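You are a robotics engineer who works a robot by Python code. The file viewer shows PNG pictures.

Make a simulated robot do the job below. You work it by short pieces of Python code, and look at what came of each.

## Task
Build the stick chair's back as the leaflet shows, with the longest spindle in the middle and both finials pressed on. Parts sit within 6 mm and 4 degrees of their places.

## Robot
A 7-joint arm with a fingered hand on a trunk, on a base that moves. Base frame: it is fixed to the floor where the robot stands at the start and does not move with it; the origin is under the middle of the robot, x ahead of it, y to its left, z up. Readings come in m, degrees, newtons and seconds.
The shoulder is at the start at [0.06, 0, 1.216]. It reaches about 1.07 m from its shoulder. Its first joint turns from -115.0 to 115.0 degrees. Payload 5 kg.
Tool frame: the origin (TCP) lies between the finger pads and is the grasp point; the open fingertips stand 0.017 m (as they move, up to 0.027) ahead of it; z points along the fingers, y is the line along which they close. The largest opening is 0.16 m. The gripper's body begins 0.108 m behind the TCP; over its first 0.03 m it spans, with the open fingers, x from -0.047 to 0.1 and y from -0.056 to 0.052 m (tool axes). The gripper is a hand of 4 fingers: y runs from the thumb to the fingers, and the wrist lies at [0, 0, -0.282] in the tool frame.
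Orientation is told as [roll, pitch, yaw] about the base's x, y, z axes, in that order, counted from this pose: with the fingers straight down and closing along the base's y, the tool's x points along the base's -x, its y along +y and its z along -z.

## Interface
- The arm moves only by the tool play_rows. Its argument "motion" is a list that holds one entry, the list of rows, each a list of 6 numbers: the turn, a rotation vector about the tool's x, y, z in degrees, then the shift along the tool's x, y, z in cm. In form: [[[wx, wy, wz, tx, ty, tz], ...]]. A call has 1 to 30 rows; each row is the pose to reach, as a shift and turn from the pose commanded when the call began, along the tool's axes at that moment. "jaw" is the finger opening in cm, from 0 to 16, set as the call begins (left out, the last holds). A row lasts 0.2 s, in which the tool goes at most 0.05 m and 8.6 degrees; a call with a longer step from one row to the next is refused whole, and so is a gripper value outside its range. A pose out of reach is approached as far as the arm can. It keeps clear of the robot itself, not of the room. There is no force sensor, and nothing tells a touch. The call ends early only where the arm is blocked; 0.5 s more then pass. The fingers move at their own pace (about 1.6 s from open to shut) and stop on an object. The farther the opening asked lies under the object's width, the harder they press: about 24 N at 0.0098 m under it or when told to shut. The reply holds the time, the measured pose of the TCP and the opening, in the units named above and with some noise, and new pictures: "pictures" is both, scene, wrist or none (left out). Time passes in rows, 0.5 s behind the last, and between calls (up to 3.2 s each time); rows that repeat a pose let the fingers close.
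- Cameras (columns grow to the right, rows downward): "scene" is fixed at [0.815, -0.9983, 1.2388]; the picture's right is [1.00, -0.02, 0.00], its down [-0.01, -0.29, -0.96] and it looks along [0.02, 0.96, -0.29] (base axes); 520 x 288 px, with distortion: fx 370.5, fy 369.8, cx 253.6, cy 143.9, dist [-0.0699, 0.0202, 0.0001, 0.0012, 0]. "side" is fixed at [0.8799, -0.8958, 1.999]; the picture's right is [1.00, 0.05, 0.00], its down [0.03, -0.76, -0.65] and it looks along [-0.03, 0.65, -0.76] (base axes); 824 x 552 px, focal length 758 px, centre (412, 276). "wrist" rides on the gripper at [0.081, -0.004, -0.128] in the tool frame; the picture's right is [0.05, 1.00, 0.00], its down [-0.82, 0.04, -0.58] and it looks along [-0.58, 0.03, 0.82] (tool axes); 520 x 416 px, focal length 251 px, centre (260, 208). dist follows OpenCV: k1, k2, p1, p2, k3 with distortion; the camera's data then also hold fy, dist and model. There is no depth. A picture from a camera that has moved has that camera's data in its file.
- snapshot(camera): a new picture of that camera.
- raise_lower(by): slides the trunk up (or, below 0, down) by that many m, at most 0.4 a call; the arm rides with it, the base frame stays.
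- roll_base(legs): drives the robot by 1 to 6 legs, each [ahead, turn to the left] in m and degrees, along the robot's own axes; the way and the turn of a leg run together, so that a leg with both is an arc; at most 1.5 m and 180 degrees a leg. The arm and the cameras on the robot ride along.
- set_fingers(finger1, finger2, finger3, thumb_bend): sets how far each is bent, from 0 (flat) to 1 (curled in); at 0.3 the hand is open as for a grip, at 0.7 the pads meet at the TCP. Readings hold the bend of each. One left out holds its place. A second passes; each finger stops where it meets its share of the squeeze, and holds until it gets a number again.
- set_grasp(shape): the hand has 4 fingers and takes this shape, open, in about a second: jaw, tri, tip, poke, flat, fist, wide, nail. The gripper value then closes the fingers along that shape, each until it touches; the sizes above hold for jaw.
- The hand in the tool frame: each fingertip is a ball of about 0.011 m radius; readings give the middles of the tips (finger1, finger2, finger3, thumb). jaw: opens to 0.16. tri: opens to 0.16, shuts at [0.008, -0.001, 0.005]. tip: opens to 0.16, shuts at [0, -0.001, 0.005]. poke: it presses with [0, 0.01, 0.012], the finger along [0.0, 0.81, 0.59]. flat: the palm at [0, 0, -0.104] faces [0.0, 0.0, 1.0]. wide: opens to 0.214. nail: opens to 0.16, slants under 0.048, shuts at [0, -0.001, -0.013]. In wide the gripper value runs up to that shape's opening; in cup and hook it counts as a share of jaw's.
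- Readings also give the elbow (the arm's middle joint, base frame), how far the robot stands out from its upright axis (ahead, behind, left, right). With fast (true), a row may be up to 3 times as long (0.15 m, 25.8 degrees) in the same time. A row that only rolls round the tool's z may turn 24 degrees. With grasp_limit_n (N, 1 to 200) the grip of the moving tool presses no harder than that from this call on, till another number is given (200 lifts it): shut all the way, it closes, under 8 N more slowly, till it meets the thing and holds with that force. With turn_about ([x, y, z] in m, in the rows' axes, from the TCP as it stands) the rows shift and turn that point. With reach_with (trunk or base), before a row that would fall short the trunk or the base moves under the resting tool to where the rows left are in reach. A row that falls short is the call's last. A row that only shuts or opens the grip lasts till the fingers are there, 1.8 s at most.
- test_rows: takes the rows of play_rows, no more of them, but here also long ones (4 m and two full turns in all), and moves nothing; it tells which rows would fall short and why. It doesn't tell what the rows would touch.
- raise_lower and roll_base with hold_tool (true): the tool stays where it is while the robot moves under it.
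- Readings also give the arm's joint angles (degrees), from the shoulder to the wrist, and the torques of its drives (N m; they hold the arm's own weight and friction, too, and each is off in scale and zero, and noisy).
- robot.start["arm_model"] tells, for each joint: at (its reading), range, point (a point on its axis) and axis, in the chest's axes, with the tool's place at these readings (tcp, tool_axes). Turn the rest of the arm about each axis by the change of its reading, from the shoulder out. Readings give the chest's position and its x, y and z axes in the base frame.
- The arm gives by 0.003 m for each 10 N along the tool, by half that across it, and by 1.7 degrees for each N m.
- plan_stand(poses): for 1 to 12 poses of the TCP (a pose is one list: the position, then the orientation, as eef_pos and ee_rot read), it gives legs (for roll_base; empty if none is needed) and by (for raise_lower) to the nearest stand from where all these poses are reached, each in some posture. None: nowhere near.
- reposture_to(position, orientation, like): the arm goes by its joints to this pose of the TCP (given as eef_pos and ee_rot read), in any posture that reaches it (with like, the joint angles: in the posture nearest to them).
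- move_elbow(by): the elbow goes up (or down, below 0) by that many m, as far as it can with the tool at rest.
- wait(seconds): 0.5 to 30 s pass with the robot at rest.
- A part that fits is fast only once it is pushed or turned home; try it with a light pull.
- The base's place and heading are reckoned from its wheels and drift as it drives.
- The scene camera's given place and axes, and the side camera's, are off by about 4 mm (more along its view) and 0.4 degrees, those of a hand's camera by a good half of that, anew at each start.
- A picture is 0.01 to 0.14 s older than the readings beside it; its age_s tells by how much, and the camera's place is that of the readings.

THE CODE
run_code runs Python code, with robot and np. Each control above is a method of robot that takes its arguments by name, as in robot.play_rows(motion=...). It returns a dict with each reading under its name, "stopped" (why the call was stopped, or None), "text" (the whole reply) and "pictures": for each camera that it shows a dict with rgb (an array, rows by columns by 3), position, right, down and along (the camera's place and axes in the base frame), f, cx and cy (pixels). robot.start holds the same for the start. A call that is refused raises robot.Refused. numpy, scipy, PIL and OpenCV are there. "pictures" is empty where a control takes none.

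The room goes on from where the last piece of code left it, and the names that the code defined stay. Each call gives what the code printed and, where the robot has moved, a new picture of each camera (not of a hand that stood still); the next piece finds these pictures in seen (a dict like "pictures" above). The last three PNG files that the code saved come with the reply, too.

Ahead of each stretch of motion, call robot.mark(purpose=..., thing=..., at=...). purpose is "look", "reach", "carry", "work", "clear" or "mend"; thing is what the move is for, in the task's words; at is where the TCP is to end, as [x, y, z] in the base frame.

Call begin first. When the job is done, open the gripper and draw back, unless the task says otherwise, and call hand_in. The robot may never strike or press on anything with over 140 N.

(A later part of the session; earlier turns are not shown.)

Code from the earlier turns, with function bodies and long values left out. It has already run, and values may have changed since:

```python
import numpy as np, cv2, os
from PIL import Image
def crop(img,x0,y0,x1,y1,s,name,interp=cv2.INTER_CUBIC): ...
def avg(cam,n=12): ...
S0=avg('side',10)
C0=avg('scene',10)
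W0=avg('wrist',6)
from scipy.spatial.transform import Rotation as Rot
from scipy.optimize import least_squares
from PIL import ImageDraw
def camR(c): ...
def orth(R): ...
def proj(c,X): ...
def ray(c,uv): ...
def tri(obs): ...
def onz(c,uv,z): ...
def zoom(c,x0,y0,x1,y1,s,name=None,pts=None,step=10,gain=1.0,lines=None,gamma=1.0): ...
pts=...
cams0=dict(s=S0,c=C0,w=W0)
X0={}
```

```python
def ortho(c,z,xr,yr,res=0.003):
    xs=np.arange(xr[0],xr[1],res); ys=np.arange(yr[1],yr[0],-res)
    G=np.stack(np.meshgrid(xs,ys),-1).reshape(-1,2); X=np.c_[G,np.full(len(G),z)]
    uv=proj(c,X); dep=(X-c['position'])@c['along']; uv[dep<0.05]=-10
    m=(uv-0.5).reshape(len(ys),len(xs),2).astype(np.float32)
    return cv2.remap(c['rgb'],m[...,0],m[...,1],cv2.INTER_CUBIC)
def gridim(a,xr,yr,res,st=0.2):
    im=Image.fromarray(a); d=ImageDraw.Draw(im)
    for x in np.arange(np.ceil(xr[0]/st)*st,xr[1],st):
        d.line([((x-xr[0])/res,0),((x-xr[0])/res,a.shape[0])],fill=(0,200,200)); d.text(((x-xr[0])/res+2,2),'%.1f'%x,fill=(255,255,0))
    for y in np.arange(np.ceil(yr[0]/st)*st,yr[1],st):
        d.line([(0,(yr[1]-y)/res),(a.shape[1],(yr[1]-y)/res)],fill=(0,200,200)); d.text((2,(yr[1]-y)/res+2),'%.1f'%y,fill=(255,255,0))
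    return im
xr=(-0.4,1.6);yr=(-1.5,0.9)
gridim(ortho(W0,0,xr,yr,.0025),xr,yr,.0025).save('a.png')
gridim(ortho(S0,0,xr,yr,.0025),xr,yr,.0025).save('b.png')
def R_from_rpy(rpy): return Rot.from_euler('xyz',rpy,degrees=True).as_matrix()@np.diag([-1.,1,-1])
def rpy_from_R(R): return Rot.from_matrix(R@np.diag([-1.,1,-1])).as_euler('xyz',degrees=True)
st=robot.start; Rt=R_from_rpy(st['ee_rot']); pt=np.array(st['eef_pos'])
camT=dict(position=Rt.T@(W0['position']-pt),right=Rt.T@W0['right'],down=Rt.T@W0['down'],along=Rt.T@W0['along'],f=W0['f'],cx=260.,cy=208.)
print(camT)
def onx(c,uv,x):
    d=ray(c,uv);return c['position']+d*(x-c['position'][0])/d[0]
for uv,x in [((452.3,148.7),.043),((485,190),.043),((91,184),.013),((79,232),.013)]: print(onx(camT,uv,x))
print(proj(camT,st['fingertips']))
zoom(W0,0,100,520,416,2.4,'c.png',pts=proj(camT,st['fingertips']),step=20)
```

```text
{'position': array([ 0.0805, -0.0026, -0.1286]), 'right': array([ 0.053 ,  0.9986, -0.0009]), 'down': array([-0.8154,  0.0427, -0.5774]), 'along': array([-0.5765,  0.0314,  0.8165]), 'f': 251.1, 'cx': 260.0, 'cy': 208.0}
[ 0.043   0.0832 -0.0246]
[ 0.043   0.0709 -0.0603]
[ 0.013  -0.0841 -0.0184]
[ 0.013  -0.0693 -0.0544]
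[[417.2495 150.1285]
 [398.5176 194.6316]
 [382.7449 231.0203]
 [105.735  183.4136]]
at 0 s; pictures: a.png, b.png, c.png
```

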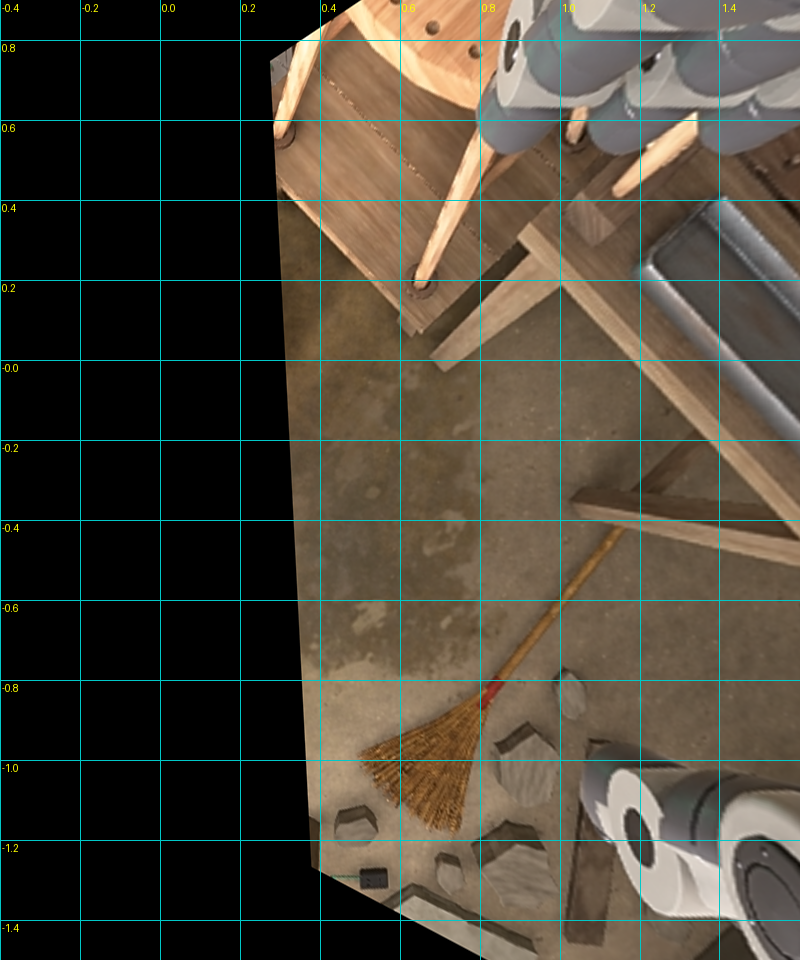

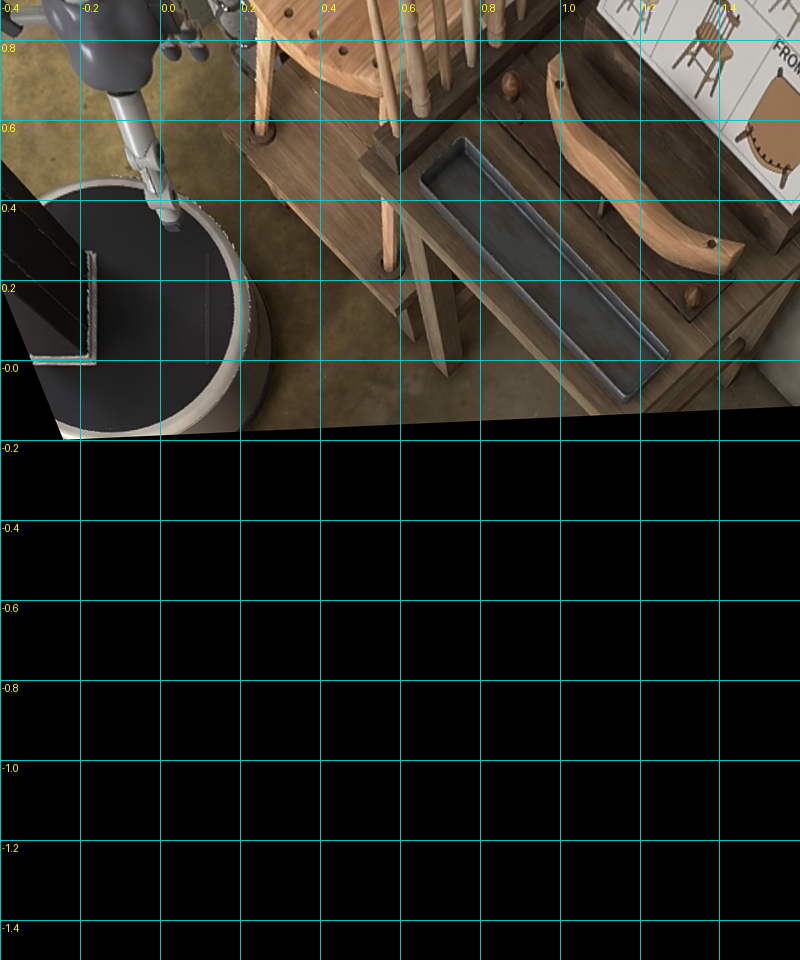

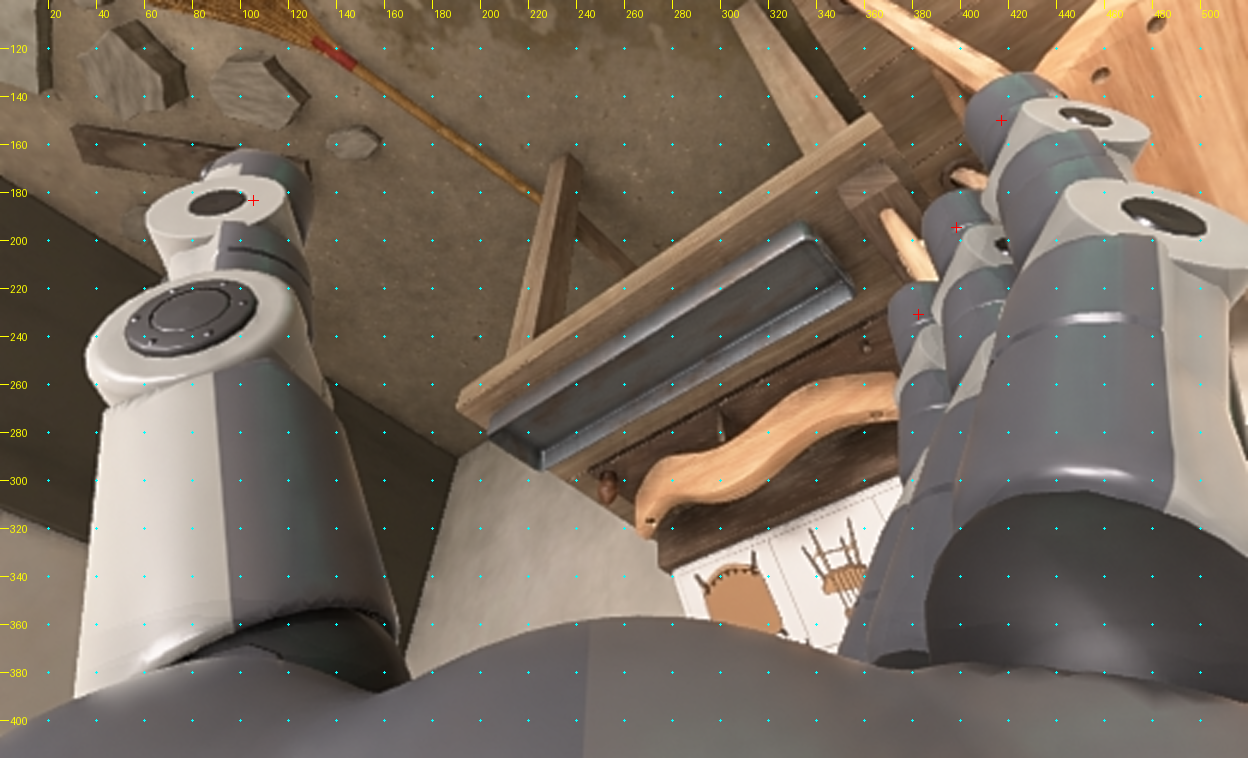

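```python
am=robot.start['arm_model']; AQ=np.array(am['at']); AP=np.array(am['point']); AX=np.array(am['axis']); AX/=np.linalg.norm(AX,axis=1)[:,None]; RG=np.array(am['range'])
T0p=np.array(am['tcp']); T0R=orth(np.array(am['tool_axes']).T)
def fk(q,full=False):
    R=np.eye(3);t=np.zeros(3);P=[];A=[]
    for i in range(7):
        P.append(R@AP[i]+t);A.append(R@AX[i])
        Ri=Rot.from_rotvec(AX[i]*np.radians(q[i]-AQ[i])).as_matrix()
        t=t+R@(AP[i]-Ri@AP[i]);R=R@Ri
    if full: return R@T0p+t,R@T0R,np.array(P),np.array(A)
    return R@T0p+t,R@T0R
def ik(p,R,q0,w=0.002,it=80):
    q=np.array(q0,float)
    for k in range(it):
        pp,RR,P,A=fk(q,True)
        e=np.r_[p-pp,0.3*Rot.from_matrix(R@RR.T).as_rotvec()]
        if np.linalg.norm(e)<1e-4: break
        J=np.r_[np.cross(A,pp-P).T,0.3*A.T]
        dq=J.T@np.linalg.solve(J@J.T+w**2*np.eye(6)*10,e); m=np.abs(dq).max()
        if m>0.25: dq*=0.25/m
        q=np.clip(q+np.degrees(dq),RG[:,0]+2,RG[:,1]-2)
    return q,np.linalg.norm(e)
ang=np.radians(43.5); U=np.array([np.cos(ang),np.sin(ang),0]); V=np.array([-np.sin(ang),np.cos(ang),0]); Z=np.array([0,0,1.])
def uvz(X): X=np.array(X); return np.stack([X@U,X@V,X@Z],-1)
def W(u,v,z): return u*U+v*V+z*Z
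def side_R(yaw_deg,pitch=0):  # approach direction measured from +u toward +v, tool x up
    a=np.radians(yaw_deg); z=np.cos(a)*U+np.sin(a)*V; x=Z; y=np.cross(z,x)
    return np.c_[x,y,z]@Rot.from_euler('y',-pitch,degrees=True).as_matrix()
def down_R(xdir):
    z=-Z; x=xdir/np.linalg.norm(xdir); return np.c_[x,np.cross(z,x),z]
for k in X0: print(k,uvz(X0[k]),end=' | ')
print()
def tochest(p,R,b):
    u,v,h,zc=b; Rb=Rot.from_euler('z',h,degrees=True).as_matrix(); return Rb.T@(p-W(u,v,zc)),Rb.T@R
from scipy.spatial.transform import Slerp
def follow(poses,b,q):
    out=[];p0,R0=fk(q)
    for name,p,R in poses:
        p1,R1=tochest(p,R,b); sl=Slerp([0,1],Rot.from_matrix([R0,R1])); em=0
        for s in np.linspace(0,1,9)[1:]:
            q,e=ik(p0+(p1-p0)*s,sl(s).as_matrix(),q); em=max(em,e)
        out.append((name,q.copy(),em,fk(q,True)[2][3])); p0,R0=p1,R1
    return out
seq=[('pre',W(.56,-.6,.98),side_R(90)),('t1',W(.56,-.486,.98),side_R(90)),('out',W(.45,-.486,1.03),side_R(60)),('h0',W(.606,.015,.87),side_R(10)),('back',W(.45,-.3,1.0),side_R(40)),('t6',W(.82,-.486,.98),side_R(90)),('t0',W(.507,-.486,.98),side_R(90)),('h6',W(.605,-.311,.87),side_R(20)),('h3',W(.557,-.148,.87),side_R(0)),('rail',W(.675,-.78,.82),down_R(-V)),('railon',W(.557,-.148,1.12),down_R(-V)),('f1',W(.67,-.972,.78),down_R(-V)),('f1on',W(.606,.015,1.08),down_R(-V))]
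for b in [(0.08,-.62,43.5,1.1),(0.08,-.62,43.5,1.215),(0.06,-.55,43.5,1.1),(0.1,-.7,50,1.1)]:
    print(b)
    for n,q,e,el in follow(seq,b,AQ): print('  ',n,np.round(q),round(e,4),el.round(2))
```

```text
h0 [0.6058 0.0155 0.6764] | h1 [ 0.579  -0.0395  0.6741] | h2 [ 0.5626 -0.0931  0.6722] | h3 [ 0.5573 -0.148   0.6717] | h4 [ 0.5621 -0.2044  0.674 ] | h5 [ 0.578  -0.259   0.6755] | t0 [ 0.5076 -0.4859  1.1088] | t1 [ 0.5607 -0.4847  1.1558] | t2 [ 0.6121 -0.4848  1.1539] | t3 [ 0.6639 -0.4849  1.1088] | t4 [ 0.7159 -0.4844  1.1559] | t5 [ 0.768  -0.4845  1.1369] | t6 [ 0.8195 -0.4848  1.1377] | t7 [ 0.8704 -0.4858  1.1381] | b0 [ 0.5049 -0.4887  0.7841] | b1 [ 0.5584 -0.4865  0.782 ] | b2 [ 0.61   -0.4871  0.7823] | b3 [ 0.6608 -0.488   0.7836] | b4 [ 0.7134 -0.4879  0.7825] | b5 [ 0.7653 -0.4874  0.784 ] | b6 [ 0.8172 -0.4872  0.7832] | b7 [ 0.8672 -0.4893  0.7853] | sh1 [ 0.5594 -0.4865  1.0817] | sh4 [ 0.7152 -0.4848  1.0819] | rackA [ 0.4826 -0.5088  0.7817] | rackB [ 0.4776 -0.4651  0.7823] | rackC [ 0.4782 -0.5117  0.7442] | rh0 [ 0.7201 -0.6166  0.8096] | rh1 [ 0.7217 -0.9441  0.8105] | f0 [ 0.6877 -0.547   0.7731] | f1 [ 0.6706 -0.9727  0.7728] | plate [ 0.6497 -0.9928  0.7453] | lfTR [ 0.9827 -0.9959  1.0779] | lfTL [ 0.9833 -0.578   1.0762] | lfBR [ 0.8371 -0.996   0.8138] | lfBL [ 0.8356 -0.5759  0.8152] | 
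(0.08, -0.62, 43.5, 1.1)
   pre [ 60.  54.  33. 111.  13. 101. -89.] 0.0001 [ 0.25 -0.28  0.2 ]
   t1 [ 51.  53.  36. 120.  30.  87. -89.] 0.0 [ 0.28 -0.24  0.21]
   out [  77.   30.   41.  145.   57.   84. -115.] 0.1611 [ 0.13 -0.21  0.32]
   h0 [ -44.   82.   44.   78.  162.  120. -170.] 0.2353 [0.32 0.29 0.02]
   back [ -30.   35.   22.  145.  131.  145. -157.] 0.1977 [0.27 0.14 0.3 ]
   t6 [  8.  68.  -7.  63.  41. 129. -88.] 0.1691 [ 0.43 -0.06  0.11]
   t0 [  18.   42.   -4.  128.   30.  118. -122.] 0.0001 [ 0.33 -0.09  0.26]
   h6 [ -15.   67.   26.  135.  128.  146. -170.] 0.0101 [0.41 0.11 0.12]
   h3 [ -43.   72.   36.  104.  162.  147. -170.] 0.0631 [0.32 0.27 0.09]
   rail [  71.  116.  115.  112.  162.  143. -170.] 0.3529 [ 0.21 -0.32 -0.15]
   railon [ -13.   69.  116.   68.  162.  162. -170.] 0.3433 [0.4  0.11 0.16]
   f1 [  89.  115.  113.  108.  162.  124. -170.] 0.4589 [ 0.1  -0.36 -0.15]
   f1on [ -55.   75.  145.    4.  156.  137. -167.] 0.3986 [0.25 0.31 0.13]
(0.08, -0.62, 43.5, 1.215)
   pre [ 60.  71.  33. 103.   8.  93. -88.] 0.0001 [ 0.27 -0.32  0.09]
   t1 [ 53.  72.  36. 112.  23.  77. -88.] 0.0 [ 0.31 -0.29  0.09]
   out [  83.   70.   35.  145.   55.   51. -119.] 0.0679 [ 0.13 -0.37  0.1 ]
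   h0 [ -48.   97.   43.   63.  162.  116. -170.] 0.0929 [ 0.29  0.3  -0.08]
   back [ -73.   67.  -11.  145.  140.  162. -135.] 0.0503 [0.17 0.35 0.12]
   t6 [  -8.  128. -132.   52.  162.  162.  -71.] 0.0318 [ 0.38  0.02 -0.22]
   t0 [  -7.   71.  -57.  145.   -5.  150. -169.] 0.4012 [0.43 0.01 0.11]
   h6 [ -25.   81.   16.  121.  125.  151. -165.] 0.0001 [0.41 0.17 0.02]
   h3 [ -46.   87.   32.   92.  162.  146. -170.] 0.023 [ 0.31  0.29 -0.01]
   rail [  74.  124.  104.  109.  162.  130. -170.] 0.3103 [ 0.19 -0.3  -0.21]
   railon [ -13.   90.  120.   78.  162.  162. -170.] 0.2711 [0.43 0.12 0.02]
   f1 [  90.  119.  102.  105.  162.  110. -170.] 0.4227 [ 0.1  -0.34 -0.18]
   f1on [ -53.   83.  145.    6.  162.  129. -169.] 0.3559 [0.27 0.32 0.08]
(0.06, -0.55, 43.5, 1.1)
   pre [ 60.  57.  30. 100.   5. 113. -91.] 0.0001 [ 0.25 -0.29  0.18]
   t1 [ 52.  53.  31. 111.  21.  99. -90.] 0.0 [ 0.28 -0.25  0.21]
   out [  74.   31.   30.  145.   45.   91. -112.] 0.061 [ 0.14 -0.22  0.31]
   h0 [ -37.   77.   41.   91.  162.  124. -170.] 0.1855 [0.35 0.25 0.06]
   back [ -26.   31.    4.  145.  104.  153. -161.] 0.2587 [0.27 0.11 0.31]
   t6 [ 10.  76. -18.  49.  38. 145. -93.] 0.1605 [ 0.44 -0.08  0.06]
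   t0 [  19.   45.  -12.  120.   17.  132. -128.] 0.0001 [ 0.34 -0.1   0.24]
   h6 [ -10.   64.   18.  139.  120.  145. -165.] 0.0001 [0.42 0.07 0.13]
   h3 [ -37.   69.   34.  115.  162.  149. -170.] 0.0236 [0.35 0.24 0.11]
   rail [  75.  115.  116.  107.  162.  137. -170.] 0.3932 [ 0.19 -0.34 -0.15]
   railon [  -0.   66.  119.   79.  162.  162. -170.] 0.3779 [0.41 0.04 0.17]
   f1 [  89.  113.  115.  101.  162.  117. -170.] 0.4892 [ 0.1  -0.36 -0.14]
   f1on [ -49.   72.  140.    4.  162.  141. -170.] 0.4359 [0.28 0.29 0.15]
(0.1, -0.7, 50, 1.1)
   pre [ 64.  52.  36. 120.  23.  90. -89.] 0.0001 [ 0.23 -0.28  0.21]
   t1 [ 54.  53.  40. 126.  41.  77. -91.] 0.0 [ 0.27 -0.25  0.21]
   out [  86.   22.   59.  145.   74.   85. -121.] 0.2707 [ 0.1  -0.16  0.35]
   h0 [ -45.   89.   49.   60.  162.  113. -170.] 0.3097 [ 0.31  0.3  -0.02]
   back [ -26.   41.   35.  145.  146.  139. -160.] 0.0997 [0.3  0.14 0.27]
   t6 [ 15.  64.   4.  73.  45. 113. -83.] 0.1167 [ 0.41 -0.09  0.14]
   t0 [  26.   41.    8.  134.   43.  104. -117.] 0.0 [ 0.32 -0.12  0.27]
   h6 [ -17.   68.   31.  129.  139.  143. -170.] 0.0154 [0.41 0.13 0.11]
   h3 [ -42.   76.   39.   92.  162.  144. -170.] 0.0988 [0.33 0.28 0.07]
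   rail [  72.  117.  113.  115.  162.  149. -170.] 0.3055 [ 0.2  -0.32 -0.16]
   railon [ -21.   72.  116.   53.  162.  162. -170.] 0.3038 [0.39 0.16 0.13]
   f1 [  94.  117.  111.  114.  162.  130. -170.] 0.4201 [ 0.07 -0.35 -0.16]
   f1on [ -55.   78.  145.    4.  154.  132. -166.] 0.3529 [0.25 0.32 0.11]
at 0 s; pictures: none, as the robot has not moved
```

```python
_,_,PZ,AZ=fk(np.zeros(7),True); pZ,RZ=fk(np.zeros(7))
print(PZ,AZ,pZ,RZ,sep='\n')
SH=PZ[1]; WR=PZ[5]
def rv(a,t): return Rot.from_rotvec(a*t).as_matrix()
def sp1(a,p,q):
    p=p-a*(a@p);q=q-a*(a@q);return np.arctan2(a@np.cross(p,q),p@q)
def sp2(a1,a2,p,q):  # e^{a1 t1} e^{a2 t2} p = q
    c=a1@a2; al=(c*(a2@p)-a1@q)/(c*c-1); be=(c*(a1@q)-a2@p)/(c*c-1); cr=np.cross(a1,a2)
    g2=(p@p-al*al-be*be-2*al*be*c)/(cr@cr)
    if g2<0: return []
    out=[]
    for g in (np.sqrt(g2),-np.sqrt(g2)):
        z=al*a1+be*a2+g*cr; out.append((sp1(a1,z,q),sp1(a2,p,z)))
    return out
def dec3(a1,a2,a3,R):
    out=[]
    for t1,t2 in sp2(a1,a2,a3,R@a3):
        M=(rv(a1,t1)@rv(a2,t2)).T@R; e=np.cross(a3,[0.3,0.5,0.8]); out.append((t1,t2,sp1(a3,e,M@e)))
    return out
q4s=np.radians(np.linspace(2,147,300)); w4=np.array([PZ[3]+rv(AZ[3],t)@(WR-PZ[3])-SH for t in q4s]); d4=np.linalg.norm(w4,axis=1)
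print(d4[::30],d4[-1],d4.max(),np.degrees(q4s[d4.argmax()]))
i0=d4.argmax()
def ikall(p,R,psis=np.arange(-100,101,10)):
    w=p-R[:,2]*0.2817-SH; d=np.linalg.norm(w)
    if d>d4.max() or d<d4[-1]: return []
    q4=np.interp(-d,-d4[i0:],q4s[i0:]); w0=PZ[3]+rv(AZ[3],q4)@(WR-PZ[3])-SH
    e0=PZ[3]-SH; n0=w0/np.linalg.norm(w0); m0=e0-n0*(n0@e0); m0/=np.linalg.norm(m0); F0=np.c_[n0,m0,np.cross(n0,m0)]
    n=w/d; m=Z-n*(n@Z); m/=np.linalg.norm(m); out=[]
    for ps in psis:
        mm=rv(n,np.radians(ps))@m; R3=np.c_[n,mm,np.cross(n,mm)]@F0.T
        for s in dec3(AZ[0],AZ[1],AZ[2],R3):
            for t in dec3(AZ[4],AZ[5],AZ[6],(R3@rv(AZ[3],q4)).T@R@RZ.T):
                q=np.degrees(np.r_[s,q4,t]); mg=np.minimum(q-RG[:,0],RG[:,1]-q).min()
                if mg>0: out.append((mg,ps,q))
    return out
def summ(p,R,b):
    s=ikall(*tochest(p,R,b)); o=''
    for sg in (1,-1):
        t=[x for x in s if x[2][5]*sg>0]
        if t:
            x=max(t,key=lambda x:x[0]-0.1*abs(x[1])); o+=' %+d: psi[%d,%d] mg %d at %d %s'%(sg,min(y[1] for y in t),max(y[1] for y in t),x[0],x[1],np.round(x[2]).astype(int))
    return o
seq=[('pre',W(.56,-.6,.98),side_R(90)),('t1',W(.56,-.486,.98),side_R(90)),('out',W(.45,-.486,1.03),side_R(70)),('h0',W(.606,.015,.87),side_R(20)),('t6',W(.82,-.486,.98),side_R(90)),('t0',W(.507,-.486,.98),side_R(90)),('h6',W(.605,-.311,.87),side_R(20)),('h3',W(.557,-.148,.87),side_R(0)),('h1',W(.579,-.04,.87),side_R(0)),('rail',W(.675,-.78,.82),down_R(-V)),('railon',W(.557,-.148,1.12),down_R(-V)),('rail+',W(.675,-.78,.82),down_R(V)),('railon+',W(.557,-.148,1.12),down_R(V)),('f1',W(.67,-.972,.78),down_R(-U)),('f1on',W(.606,.015,1.08),down_R(-U))]
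for b in [(0.03,-.6,43.5,1.2),(0.05,-.62,65,1.3)]:
    print(b)
    for n,p,R in seq: print('  ',n,summ(p,R,b))
```

```text
[[ 0.06    0.     -0.0999]
 [ 0.06    0.      0.0001]
 [ 0.06   -0.      0.1161]
 [ 0.0995 -0.0001  0.3869]
 [ 0.06   -0.      0.5127]
 [ 0.0601 -0.      0.78  ]
 [ 0.06   -0.0001  0.85  ]]
[[ 0.      0.     -1.    ]
 [-0.      1.      0.    ]
 [-0.     -0.0001  1.    ]
 [ 0.      1.      0.0001]
 [ 0.0001 -0.0001  1.    ]
 [ 0.0001  0.8659  0.5002]
 [ 0.     -0.      1.    ]]
[ 0.06   -0.0001  1.0617]
[[ 0.0002 -1.      0.    ]
 [ 1.      0.0002 -0.    ]
 [ 0.      0.      1.    ]]
[0.7812 0.7832 0.7726 0.7495 0.7144 0.6678 0.6104 0.5432 0.4673 0.3839] 0.2973192881940167 0.7839357665093976 11.698996655518394
(0.03, -0.6, 43.5, 1.2)
   pre  +1: psi[-20,100] mg 53 at 20 [ 47  67  20  94  13 108 -97] -1: psi[-20,60] mg 20 at 10 [  39   65   10   94  -87 -116  152]
   t1  +1: psi[-30,100] mg 43 at 0 [  20   62    0  103   32  117 -115] -1: psi[-20,80] mg 31 at 10 [  29   62   10  103  -81 -106  141]
   out  +1: psi[-30,100] mg 8 at 0 [  30   49    0  139   46  108 -132] -1: psi[-30,80] mg 8 at 0 [  30   49    0  139  -65 -108  117]
   h0  +1: psi[-100,100] mg 29 at -30 [ -82   86  -26   76 -133   69 -114] -1: psi[-100,100] mg 61 at 30 [ -46   86   26   76   57 -102   91]
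   t6  +1: psi[-100,100] mg 20 at 0 [ 13  95   0  22  39 127 -73] -1: psi[-100,100] mg 19 at -40 [   6   98  -39   22   -2 -140 -152]
   t0  +1: psi[-30,100] mg 34 at 0 [  22   59    0  112   31  114 -120] -1: psi[-30,80] mg 34 at 0 [  22   59    0  112  -74 -114  135]
   h6  +1: psi[-90,100] mg 24 at 10 [ -29   76    7  120  139  137 -145] -1: psi[-90,100] mg 26 at 0 [ -38   75    0  120   67 -133  144]
   h3  +1: psi[-60,100] mg 29 at -10 [ -75   77   -8   94 -134   95 -125] -1: psi[-60,100] mg 50 at 10 [ -60   77    8   94   99 -114  116]
   h1  +1: psi[-100,100] mg 32 at -10 [ -76   84   -9   71 -127   90 -140] -1: psi[-80,100] mg 52 at 20 [ -58   85   17   71   92 -112   97]
   rail  +1: psi[-100,100] mg 59 at -40 [-12  66 -44  87  39  59 112] -1: psi[-100,100] mg 59 at -50 [-17  71 -53  87 -97 -66 -38]
   railon  +1: psi[-100,100] mg 31 at 50 [ -10   53   66   71  -78  101 -141] -1: psi[-100,100] mg 40 at -30 [ -69   44  -44   71 -124  -91   54]
   rail+  +1: psi[-100,100] mg 59 at 0 [ 17  55   0  87 -11  44 -28] -1: psi[-100,100] mg 49 at 90 [  61   97   84   87  115 -100 -123]
   railon+  +1: psi[-100,100] mg 66 at 40 [-14  48  56  71 -67  95  37] -1: psi[-100,100] mg 40 at -30 [ -69   44  -44   71 -124  -91 -126]
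   f1  +1: psi[-50,100] mg 55 at 40 [  53   76   40   64  -67   65 -116] -1: psi[-100,100] mg 62 at -50 [   8   80  -50   64 -100  -71   49]
   f1on 
(0.05, -0.62, 65, 1.3)
   pre  +1: psi[-30,100] mg 50 at 10 [  60   78    9   86   15  114 -110] -1: psi[-30,70] mg 25 at 0 [  53   77    0   86  -79 -122  146]
   t1  +1: psi[-30,100] mg 51 at 10 [  50   76    9   96   30  104 -111] -1: psi[-30,80] mg 37 at 10 [  50   76    9   96  -84 -104  134]
   out  +1: psi[-30,60] mg 16 at 0 [  53   67    0  131   46  105 -140] -1: psi[-30,60] mg 16 at 0 [  53   67    0  131  -68 -105  106]
   h0  +1: psi[-100,70] mg 44 at -40 [ -64  102  -32   61 -120   66 -115] -1: psi[-100,100] mg 58 at 0 [-44  96   0  61  74 -88  99]
   t6 
   t0  +1: psi[-30,100] mg 42 at 0 [  44   74    0  104   31  111 -124] -1: psi[-30,70] mg 42 at 0 [  44   74    0  104  -77 -111  128]
   h6  +1: psi[-100,40] mg 32 at -80 [ -78  113  -38  107 -132   72  -61] -1: psi[-100,100] mg 39 at 70 [  36  109   35  107    3 -121   82]
   h3  +1: psi[-100,100] mg 45 at -30 [ -67   95  -22   81 -111   81 -118] -1: psi[-80,100] mg 57 at -10 [-54  91  -7  81 107 -97 114]
   h1  +1: psi[-100,100] mg 34 at -30 [ -63  102  -24   54 -103   81 -138] -1: psi[-70,100] mg 52 at 0 [-50  99   0  54 103 -98  94]
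   rail  +1: psi[-100,60] mg 61 at -40 [ 12  75 -39  85  48  51 111] -1: psi[-100,100] mg 62 at -50 [  7  79 -48  85 -93 -58 -44]
   railon  +1: psi[-100,100] mg 42 at 50 [  13   58   63   81  -78   87 -130] -1: psi[-100,100] mg 52 at -50 [ -60   58  -63   81 -102  -87   39]
   rail+  +1: psi[-100,100] mg 62 at 0 [ 39  66   0  85  -9  34 -27] -1: psi[-100,100] mg 36 at -50 [  7  79 -48  85 -93 -58 136]
   railon+  +1: psi[-100,100] mg 65 at 30 [  3  47  42  81 -55  76  44] -1: psi[-100,100] mg 37 at -30 [ -50   47  -42   81 -125  -76 -135]
   f1  +1: psi[-50,100] mg 47 at 20 [  65   81   19   59  -41   51 -123] -1: psi[-100,100] mg 57 at -50 [  33   89  -46   59 -100  -63   46]
   f1on
at 0 s; pictures: none, as the robot has not moved
```

```python
def tilt_R(yaw,pitch): return side_R(yaw,pitch)
print(side_R(0,30).T@np.array([U,V,Z]).T)
seq=[('pre',W(.56,-.6,.92),side_R(90)),('t1',W(.56,-.486,.92),side_R(90)),('t4',W(.716,-.486,.92),side_R(90)),('out0',W(.5,-.54,1.0),side_R(70)),('out',W(.45,-.486,1.0),side_R(45)),('h0',W(.606,.015,.81),side_R(40)),('t6',W(.82,-.486,.93),side_R(60)),('t0',W(.507,-.486,.92),side_R(45)),('h6',W(.605,-.311,.81),side_R(25)),('h5',W(.578,-.259,.81),side_R(22)),('h5back',W(.52,-.28,.81),side_R(22)),('h3',W(.557,-.148,.81),side_R(22)),('h1',W(.579,-.04,.81),side_R(25)),('rail',W(.675,-.78,.82),down_R(-V)),('railon',W(.557,-.148,1.12),down_R(-V)),('rail+',W(.675,-.78,.82),down_R(V)),('railon+',W(.557,-.148,1.12),down_R(V)),('f1',W(.67,-.972,.78),down_R(-U)),('f1on',W(.606,.015,1.08),down_R(-U))]
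for b in [(0.0,-.53,43.5,1.215),(0.0,-.53,43.5,1.1),(-0.05,-.5,43.5,1.1)]:
    print(b)
    for n,p,R in seq: print('  ',n,summ(p,R,b))
```

```text
[[ 0.5   -0.     0.866]
 [-0.    -1.     0.   ]
 [ 0.866  0.    -0.5  ]]
(0.0, -0.53, 43.5, 1.215)
   pre  +1: psi[-20,100] mg 54 at 40 [ 57  87  35  72  -8 110 -84] -1: psi[-10,90] mg 9 at 10 [  41   80    9   72  -84 -127  162]
   t1  +1: psi[-30,100] mg 61 at 30 [ 46  80  27  85  13  98 -91] -1: psi[-20,70] mg 23 at 10 [  32   76    9   85  -84 -113  148]
   t4  +1: psi[-40,100] mg 39 at 20 [ 27  93  18  41  16 121 -84] -1: psi[-40,100] mg 10 at -30 [  10   95  -28   41  -11 -153 -161]
   out0  +1: psi[-30,100] mg 32 at 0 [  39   58    0  114   34  113 -120] -1: psi[-30,80] mg 32 at 0 [  39   58    0  114  -71 -113  134]
   out  +1: psi[-20,80] mg 4 at 0 [  39   59    0  142   59  113 -148] -1: psi[-20,80] mg 4 at 0 [  39   59    0  142  -48 -113  106]
   h0  +1: psi[-100,100] mg 26 at 40 [ -22   95   30   83  134   94 -146] -1: psi[-100,100] mg 64 at 20 [-35  89  15  83  24 -97 105]
   t6  +1: psi[-100,100] mg 59 at 0 [ 18  83   0  62  69 100 -86] -1: psi[-100,90] mg 23 at 30 [ 33  86  27  62 -83 -80 149]
   t0  +1: psi[-20,100] mg 19 at 0 [  32   71    0  128   64  115 -146] -1: psi[-20,90] mg 19 at 0 [  32   71    0  128  -39 -115  110]
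   h6  +1: psi[-100,100] mg 26 at 0 [ -19   87    0  111  122  137 -144] -1: psi[-50,100] mg 36 at 30 [   5   91   18  111   14 -124  108]
   h5  +1: psi[-100,40] mg 24 at 0 [ -33   87    0  111  139  137 -139] -1: psi[-100,100] mg 36 at 50 [   7   97   28  111   15 -126   97]
   h5back  +1: psi[-90,10] mg 15 at -10 [ -45   90   -5  117  144  149 -135] -1: psi[-90,100] mg 29 at 60 [  14  102   27  117   11 -133   93]
   h3  +1: psi[-80,100] mg 18 at 20 [ -34   88   13  104  145  131 -148] -1: psi[-80,100] mg 37 at 10 [ -42   86    7  104   65 -127  132]
   h1  +1: psi[-90,60] mg 23 at -50 [ -88   97  -35   90 -141   73  -87] -1: psi[-90,100] mg 55 at 10 [ -48   87    7   90   58 -109  117]
   rail  +1: psi[-100,100] mg 70 at -60 [-10  81 -60  73  49  76 102] -1: psi[-100,100] mg 71 at -60 [-10  81 -60  73 -88 -76 -35]
   railon  +1: psi[-100,100] mg 32 at -80 [-79  71 -93  78  31 119 138] -1: psi[-100,100] mg 39 at -30 [ -66   42  -46   78 -125  -86   43]
   rail+  +1: psi[-100,100] mg 71 at 0 [ 22  63   0  73 -13  51 -36] -1: psi[-100,100] mg 39 at 100 [  60  104   92   73  110 -107 -133]
   railon+  +1: psi[-100,100] mg 67 at 50 [  1  52  68  78 -77  97  37] -1: psi[-100,100] mg 35 at -30 [ -66   42  -46   78 -125  -86 -137]
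   f1  +1: psi[-90,100] mg 31 at 20 [  42   85   20   34  -43   74 -140] -1: psi[-100,100] mg 32 at -30 [  27   87  -29   34 -126  -75   66]
   f1on 
(0.0, -0.53, 43.5, 1.1)
   pre  +1: psi[-10,100] mg 49 at 30 [ 56  70  31  83   1 114 -87] -1: psi[0,90] mg 4 at 10 [  42   65   11   83  -81 -129  168]
   t1  +1: psi[-20,100] mg 51 at 20 [ 42  63  21  96  20 106 -94] -1: psi[-20,60] mg 18 at 10 [  34   60   11   96  -82 -115  154]
   t4  +1: psi[-20,100] mg 55 at 40 [ 38  82  39  58   8 107 -69] -1: psi[-20,90] mg 8 at -20 [  10   77  -20   58  -24 -151 -163]
   out0  +1: psi[-20,100] mg 25 at 0 [  39   41    0  121   33  117 -113] -1: psi[-20,70] mg 25 at 0 [  39   41    0  121  -68 -117  146]
   out 
   h0  +1: psi[-100,70] mg 22 at 40 [ -18   80   34   98  139   93 -150] -1: psi[-90,100] mg 48 at 0 [-48  71   0  98  37 -95 117]
   t6  +1: psi[-100,100] mg 71 at 10 [ 24  68  10  73  64  91 -79] -1: psi[-100,80] mg 21 at 30 [ 36  72  30  73 -84 -76 151]
   t0  +1: psi[-20,100] mg 7 at 0 [  32   51    0  140   66  113 -137] -1: psi[-20,90] mg 7 at 0 [  32   51    0  140  -40 -113  117]
   h6  +1: psi[-100,60] mg 20 at 0 [ -19   69    0  126  124  134 -141] -1: psi[-100,100] mg 20 at 0 [ -19   69    0  126   44 -134  138]
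   h5  +1: psi[-100,100] mg 20 at 0 [ -33   69    0  127  142  134 -137] -1: psi[-70,100] mg 20 at 0 [ -33   69    0  127   61 -134  143]
   h5back  +1: psi[-90,100] mg 13 at -10 [ -46   73   -7  134  145  146 -133] -1: psi[-50,100] mg 10 at 0 [ -36   72    0  134   80 -153  161]
   h3  +1: psi[-80,100] mg 15 at 20 [ -31   71   16  119  148  129 -149] -1: psi[-80,100] mg 28 at 0 [ -50   69    0  119   68 -119  134]
   h1  +1: psi[-90,100] mg 16 at -50 [ -92   84  -41  105 -147   69  -81] -1: psi[-90,100] mg 42 at 0 [ -55   70    0  105   62 -103  119]
   rail  +1: psi[-100,100] mg 71 at -60 [-12  72 -66  76  40  86  99] -1: psi[-100,100] mg 71 at -60 [-12  72 -66  76 -90 -86 -31]
   railon  +1: psi[-100,90] mg 30 at -70 [-75  58 -89  66  15 127 141] -1: psi[-100,90] mg 43 at -30 [ -64   38  -48   66 -120 -105   55]
   rail+  +1: psi[-100,100] mg 69 at 0 [ 22  52   0  76 -17  61 -39] -1: psi[-100,100] mg 41 at 100 [  60   96   98   76  122 -118 -125]
   railon+  +1: psi[-100,100] mg 55 at 30 [-11  38  48  66 -60 105  20] -1: psi[-100,90] mg 43 at -30 [ -64   38  -48   66 -120 -105 -125]
   f1  +1: psi[-50,100] mg 37 at 50 [  53   79   51   43  -78   88 -135] -1: psi[-100,100] mg 41 at -40 [  22   76  -41   43 -113  -84   64]
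   f1on 
(-0.05, -0.5, 43.5, 1.1)
   pre  +1: psi[-10,100] mg 49 at 50 [ 60  82  48  67 -13 115 -72] -1: psi[-10,100] mg 11 at 90 [  70  102   81   67 -153 -110 -157]
   t1  +1: psi[-20,100] mg 59 at 40 [ 52  74  40  83   7 100 -75] -1: psi[0,90] mg 7 at 10 [  33   65   11   83  -78 -121  164]
   t4  +1: psi[-40,100] mg 24 at 0 [ 21  89   0  28  27 139 -82] -1: psi[-40,100] mg 19 at -10 [  18   90  -10   28  -33 -144 -152]
   out0  +1: psi[-20,100] mg 36 at 0 [  38   45    0  111   33  120 -108] -1: psi[-20,70] mg 22 at 20 [ 60  49  26 111 -88 -98 149]
   out  +1: psi[-30,90] mg 3 at 0 [  38   35    0  143   62  109 -124] -1: psi[-30,80] mg 3 at 0 [  38   35    0  143  -47 -109  126]
   h0  +1: psi[-100,80] mg 26 at 40 [ -12   81   34   95  136   86 -145] -1: psi[-90,100] mg 51 at 0 [-41  72   0  95  29 -92 117]
   t6  +1: psi[-100,100] mg 53 at 0 [ 19  76   0  55  67  98 -71] -1: psi[-100,70] mg 29 at -100 [ -10  107  -92   55   63 -135 -138]
   t0  +1: psi[-30,100] mg 15 at 0 [  32   51    0  131   68  110 -127] -1: psi[-30,90] mg 15 at 0 [  32   51    0  131  -41 -110  124]
   h6  +1: psi[-100,80] mg 25 at 0 [ -12   69    0  121  123  124 -135] -1: psi[-100,100] mg 25 at 0 [ -12   69    0  121   29 -124  131]
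   h5  +1: psi[-100,50] mg 24 at 0 [ -24   69    0  123  137  127 -135] -1: psi[-60,100] mg 24 at 0 [ -24   69    0  123   47 -127  135]
   h5back  +1: psi[-100,100] mg 16 at 0 [ -25   71    0  130  126  144 -146] -1: psi[-40,100] mg 16 at 0 [ -25   71    0  130   60 -144  148]
   h3  +1: psi[-100,100] mg 20 at 20 [ -23   71   17  117  144  122 -147] -1: psi[-90,100] mg 30 at 0 [ -41   69    0  117   58 -117  131]
   h1  +1: psi[-100,100] mg 13 at 30 [ -23   75   26  103  150  108 -150] -1: psi[-100,100] mg 43 at 0 [ -47   70    0  103   54 -101  118]
   rail  +1: psi[-100,100] mg 55 at -40 [  3  68 -44  58  20  81 115] -1: psi[-100,100] mg 55 at -50 [   0   72  -54   58 -101  -86  -21]
   railon  +1: psi[-100,80] mg 33 at -70 [-66  59 -86  59  15 128 139] -1: psi[-100,100] mg 52 at -40 [ -60   45  -56   59 -108 -112   51]
   rail+  +1: psi[-100,100] mg 55 at 0 [ 23  61   0  58 -20  72 -43] -1: psi[-100,100] mg 36 at 100 [  52   95   99   58  120 -117 -136]
   railon+  +1: psi[-100,100] mg 55 at -20 [-49  38 -30  59 -15 105 -10] -1: psi[-100,100] mg 45 at -30 [ -55   41  -44   59 -118 -108 -127]
   f1 
   f1on
at 0 s; pictures: none, as the robot has not moved
```

```python
LOG=[]
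def rec(r,tag=''):
    LOG.append((tag,{k:v for k,v in r.items() if k!='pictures'})); globals()['last']=r; return r
def brief(r):
    print('stopped',r['stopped'],'t',r['clock'],'pos',r['eef_pos'],'uvz',uvz(r['eef_pos']),'rot',r['ee_rot'],'open',r['opening'],'\n q',r['joint angles'],'tq',r['joint torques'],'\n tips',r['fingertips'],'chest',r['chest position'],'base',r['robot x, y, heading'])
robot.mark(purpose='reach',thing='first post',at=[0.90,-0.21,1.13])
r=rec(robot.roll_base(legs=[[0,-46.5]]),'turn1'); brief(r)
W1=avg('wrist',6)
xr=(-0.8,1.4);yr=(-1.6,0.4)
gridim(ortho(W1,0,xr,yr,.0025),xr,yr,.0025).save('a.png')
```

```text
stopped None t 2.6 pos [0.165, -0.5374, 1.1329] uvz [-0.2502 -0.5034  1.1329] rot [0.0, 0.0, -46.3] open 0.16 
 q [68.0, 22.5, 47.1, 103.1, -38.9, 73.5, -124.8] tq [-1.12, -19.74, 2.1, -11.06, 0.08, 0.28, -0.25] 
 tips [[0.0304, 0.0899, 0.0057], [0.0001, 0.0907, 0.007], [-0.0308, 0.0902, 0.0062], [0.0001, -0.0917, 0.0041]] chest [0.0, -0.0, 1.2151] base [-0.0004, -0.0024, -46.0]
at 3 s; pictures: scene, wrist, side, a.png
```

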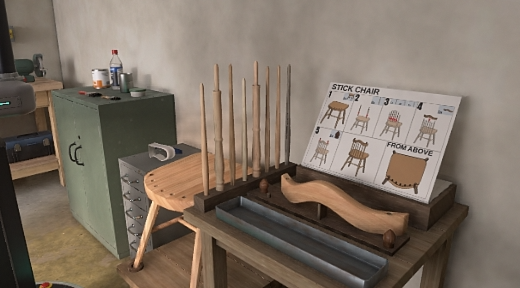

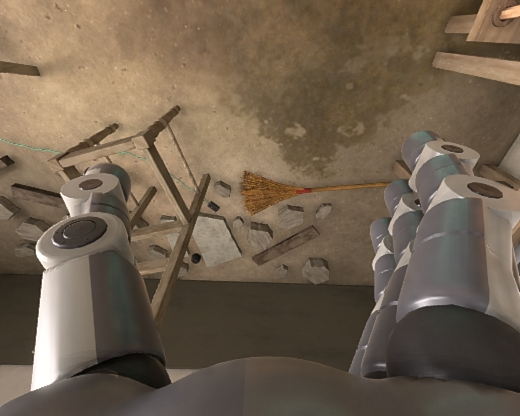

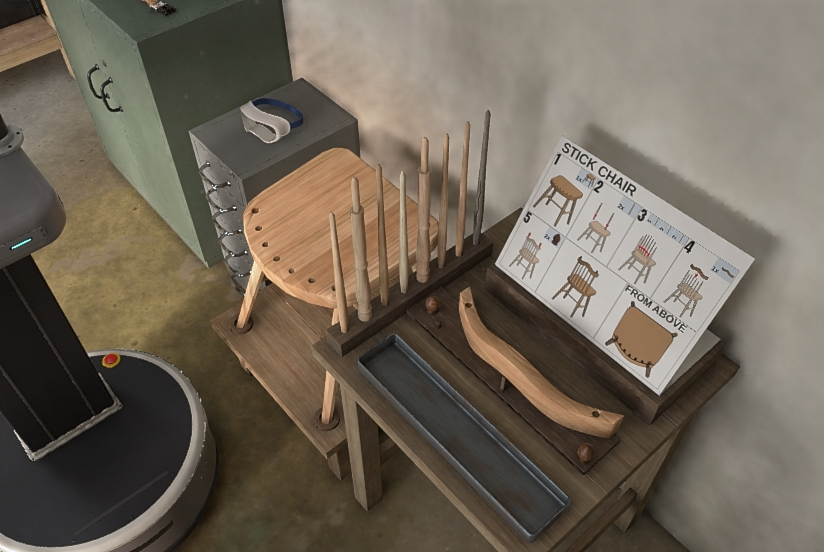

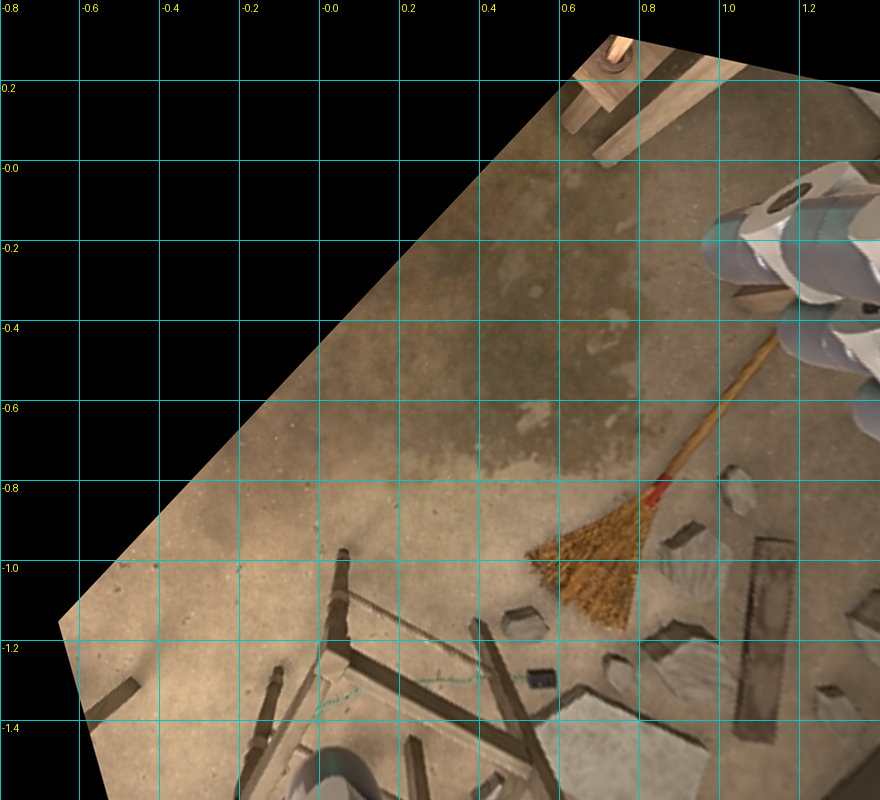

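```python
S1=avg('side',6); C1=avg('scene',6)
r=rec(robot.roll_base(legs=[[0.53,0],[0,89.7]]),'drive'); brief(r)
W2=avg('wrist',12); S2=avg('side',6); C2=avg('scene',6)
print(uvz([*r['robot x, y, heading'][:2],0]), r['stands out'])
zoom(W2,0,0,520,416,2.5,'a.png',step=20)
```

```text
stopped None t 9.5 pos [0.9031, -0.2069, 1.1332] uvz [ 0.5127 -0.7717  1.1332] rot [-0.2, 0.1, 44.2] open 0.16 
 q [67.9, 22.4, 47.1, 103.1, -38.9, 73.5, -124.8] tq [-0.41, -19.89, 2.68, -10.9, 0.22, 0.19, -0.34] 
 tips [[0.0304, 0.0899, 0.0057], [0.0001, 0.0907, 0.007], [-0.0308, 0.0902, 0.0062], [0.0001, -0.0917, 0.0041]] chest [0.3666, -0.3775, 1.217] base [0.3667, -0.3781, 44.3]
[ 0.0057 -0.5267  0.    ] [0.568, 0.302, 0.345, 0.36]
at 9 s; pictures: scene, wrist, side, a.png
```

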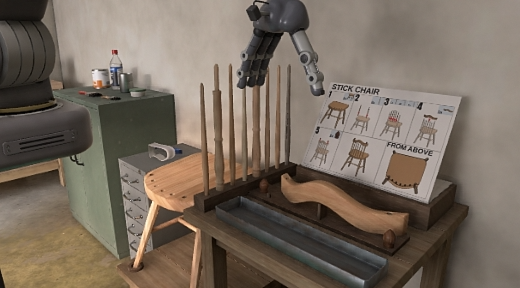

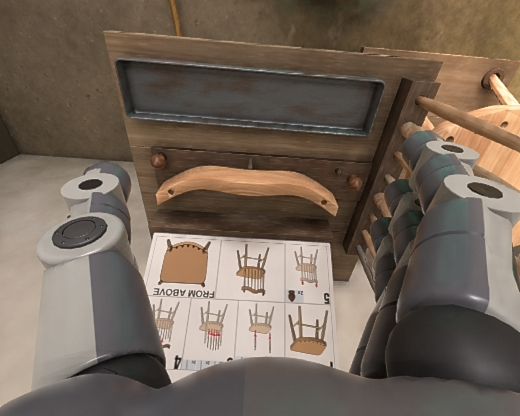

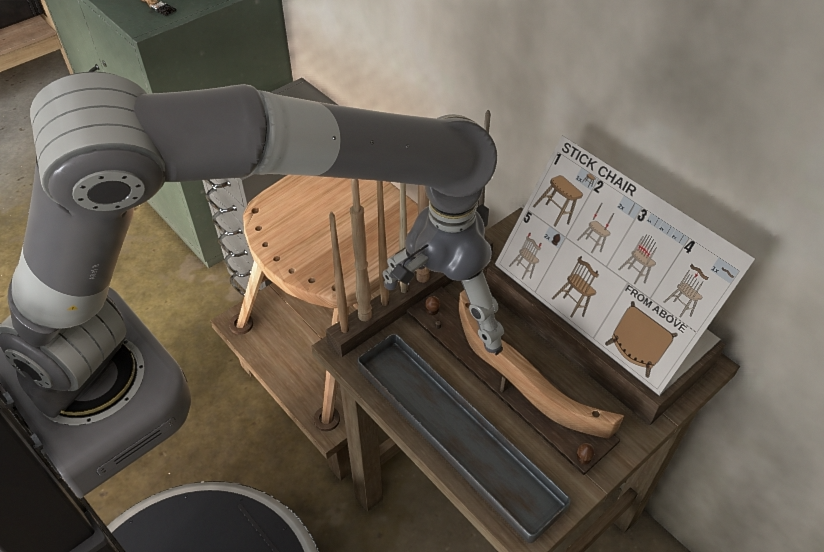

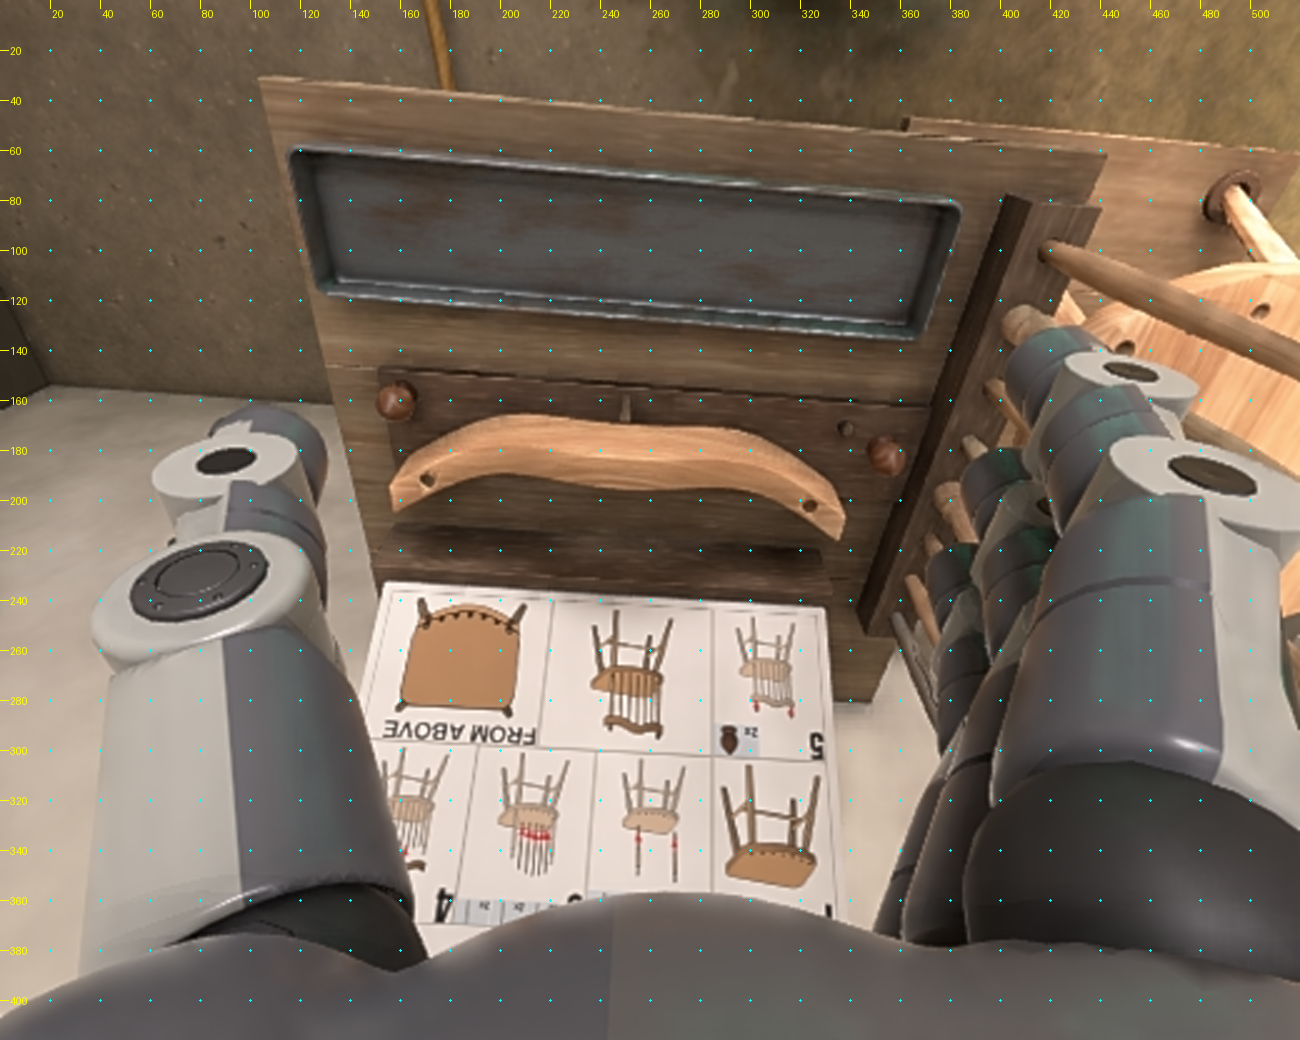

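```python
for i in range(4):
    p=robot.snapshot(camera='wrist')['pictures']['wrist']; print(p['position'],p['right'],p['along'],p['age_s'])
print(W2['position'],W2['right'],W2['along'])
zoom(W2,300,40,520,270,5.5,'a.png',gamma=.75)
zoom(W2,95,20,300,270,5,'b.png',gamma=.75)
zoom(S2,300,270,660,552,3.8,'c.png',gamma=.75)
```

```text
[ 0.8476 -0.2659  1.2608] [-0.7347  0.6784  0.0001] [ 0.3915  0.4241 -0.8166] 0.025
[ 0.8476 -0.2659  1.2608] [-0.7347  0.6784  0.0001] [ 0.3915  0.4241 -0.8166] 0.025
[ 0.8476 -0.2659  1.2608] [-0.7347  0.6784  0.0001] [ 0.3915  0.4241 -0.8166] 0.025
[ 0.8476 -0.2659  1.2608] [-0.7347  0.6784  0.0001] [ 0.3915  0.4241 -0.8166] 0.025
[ 0.8476 -0.2659  1.2608] [-0.7347  0.6784  0.0001] [ 0.3915  0.4241 -0.8166]
at 9 s; pictures: a.png, b.png, c.png
```

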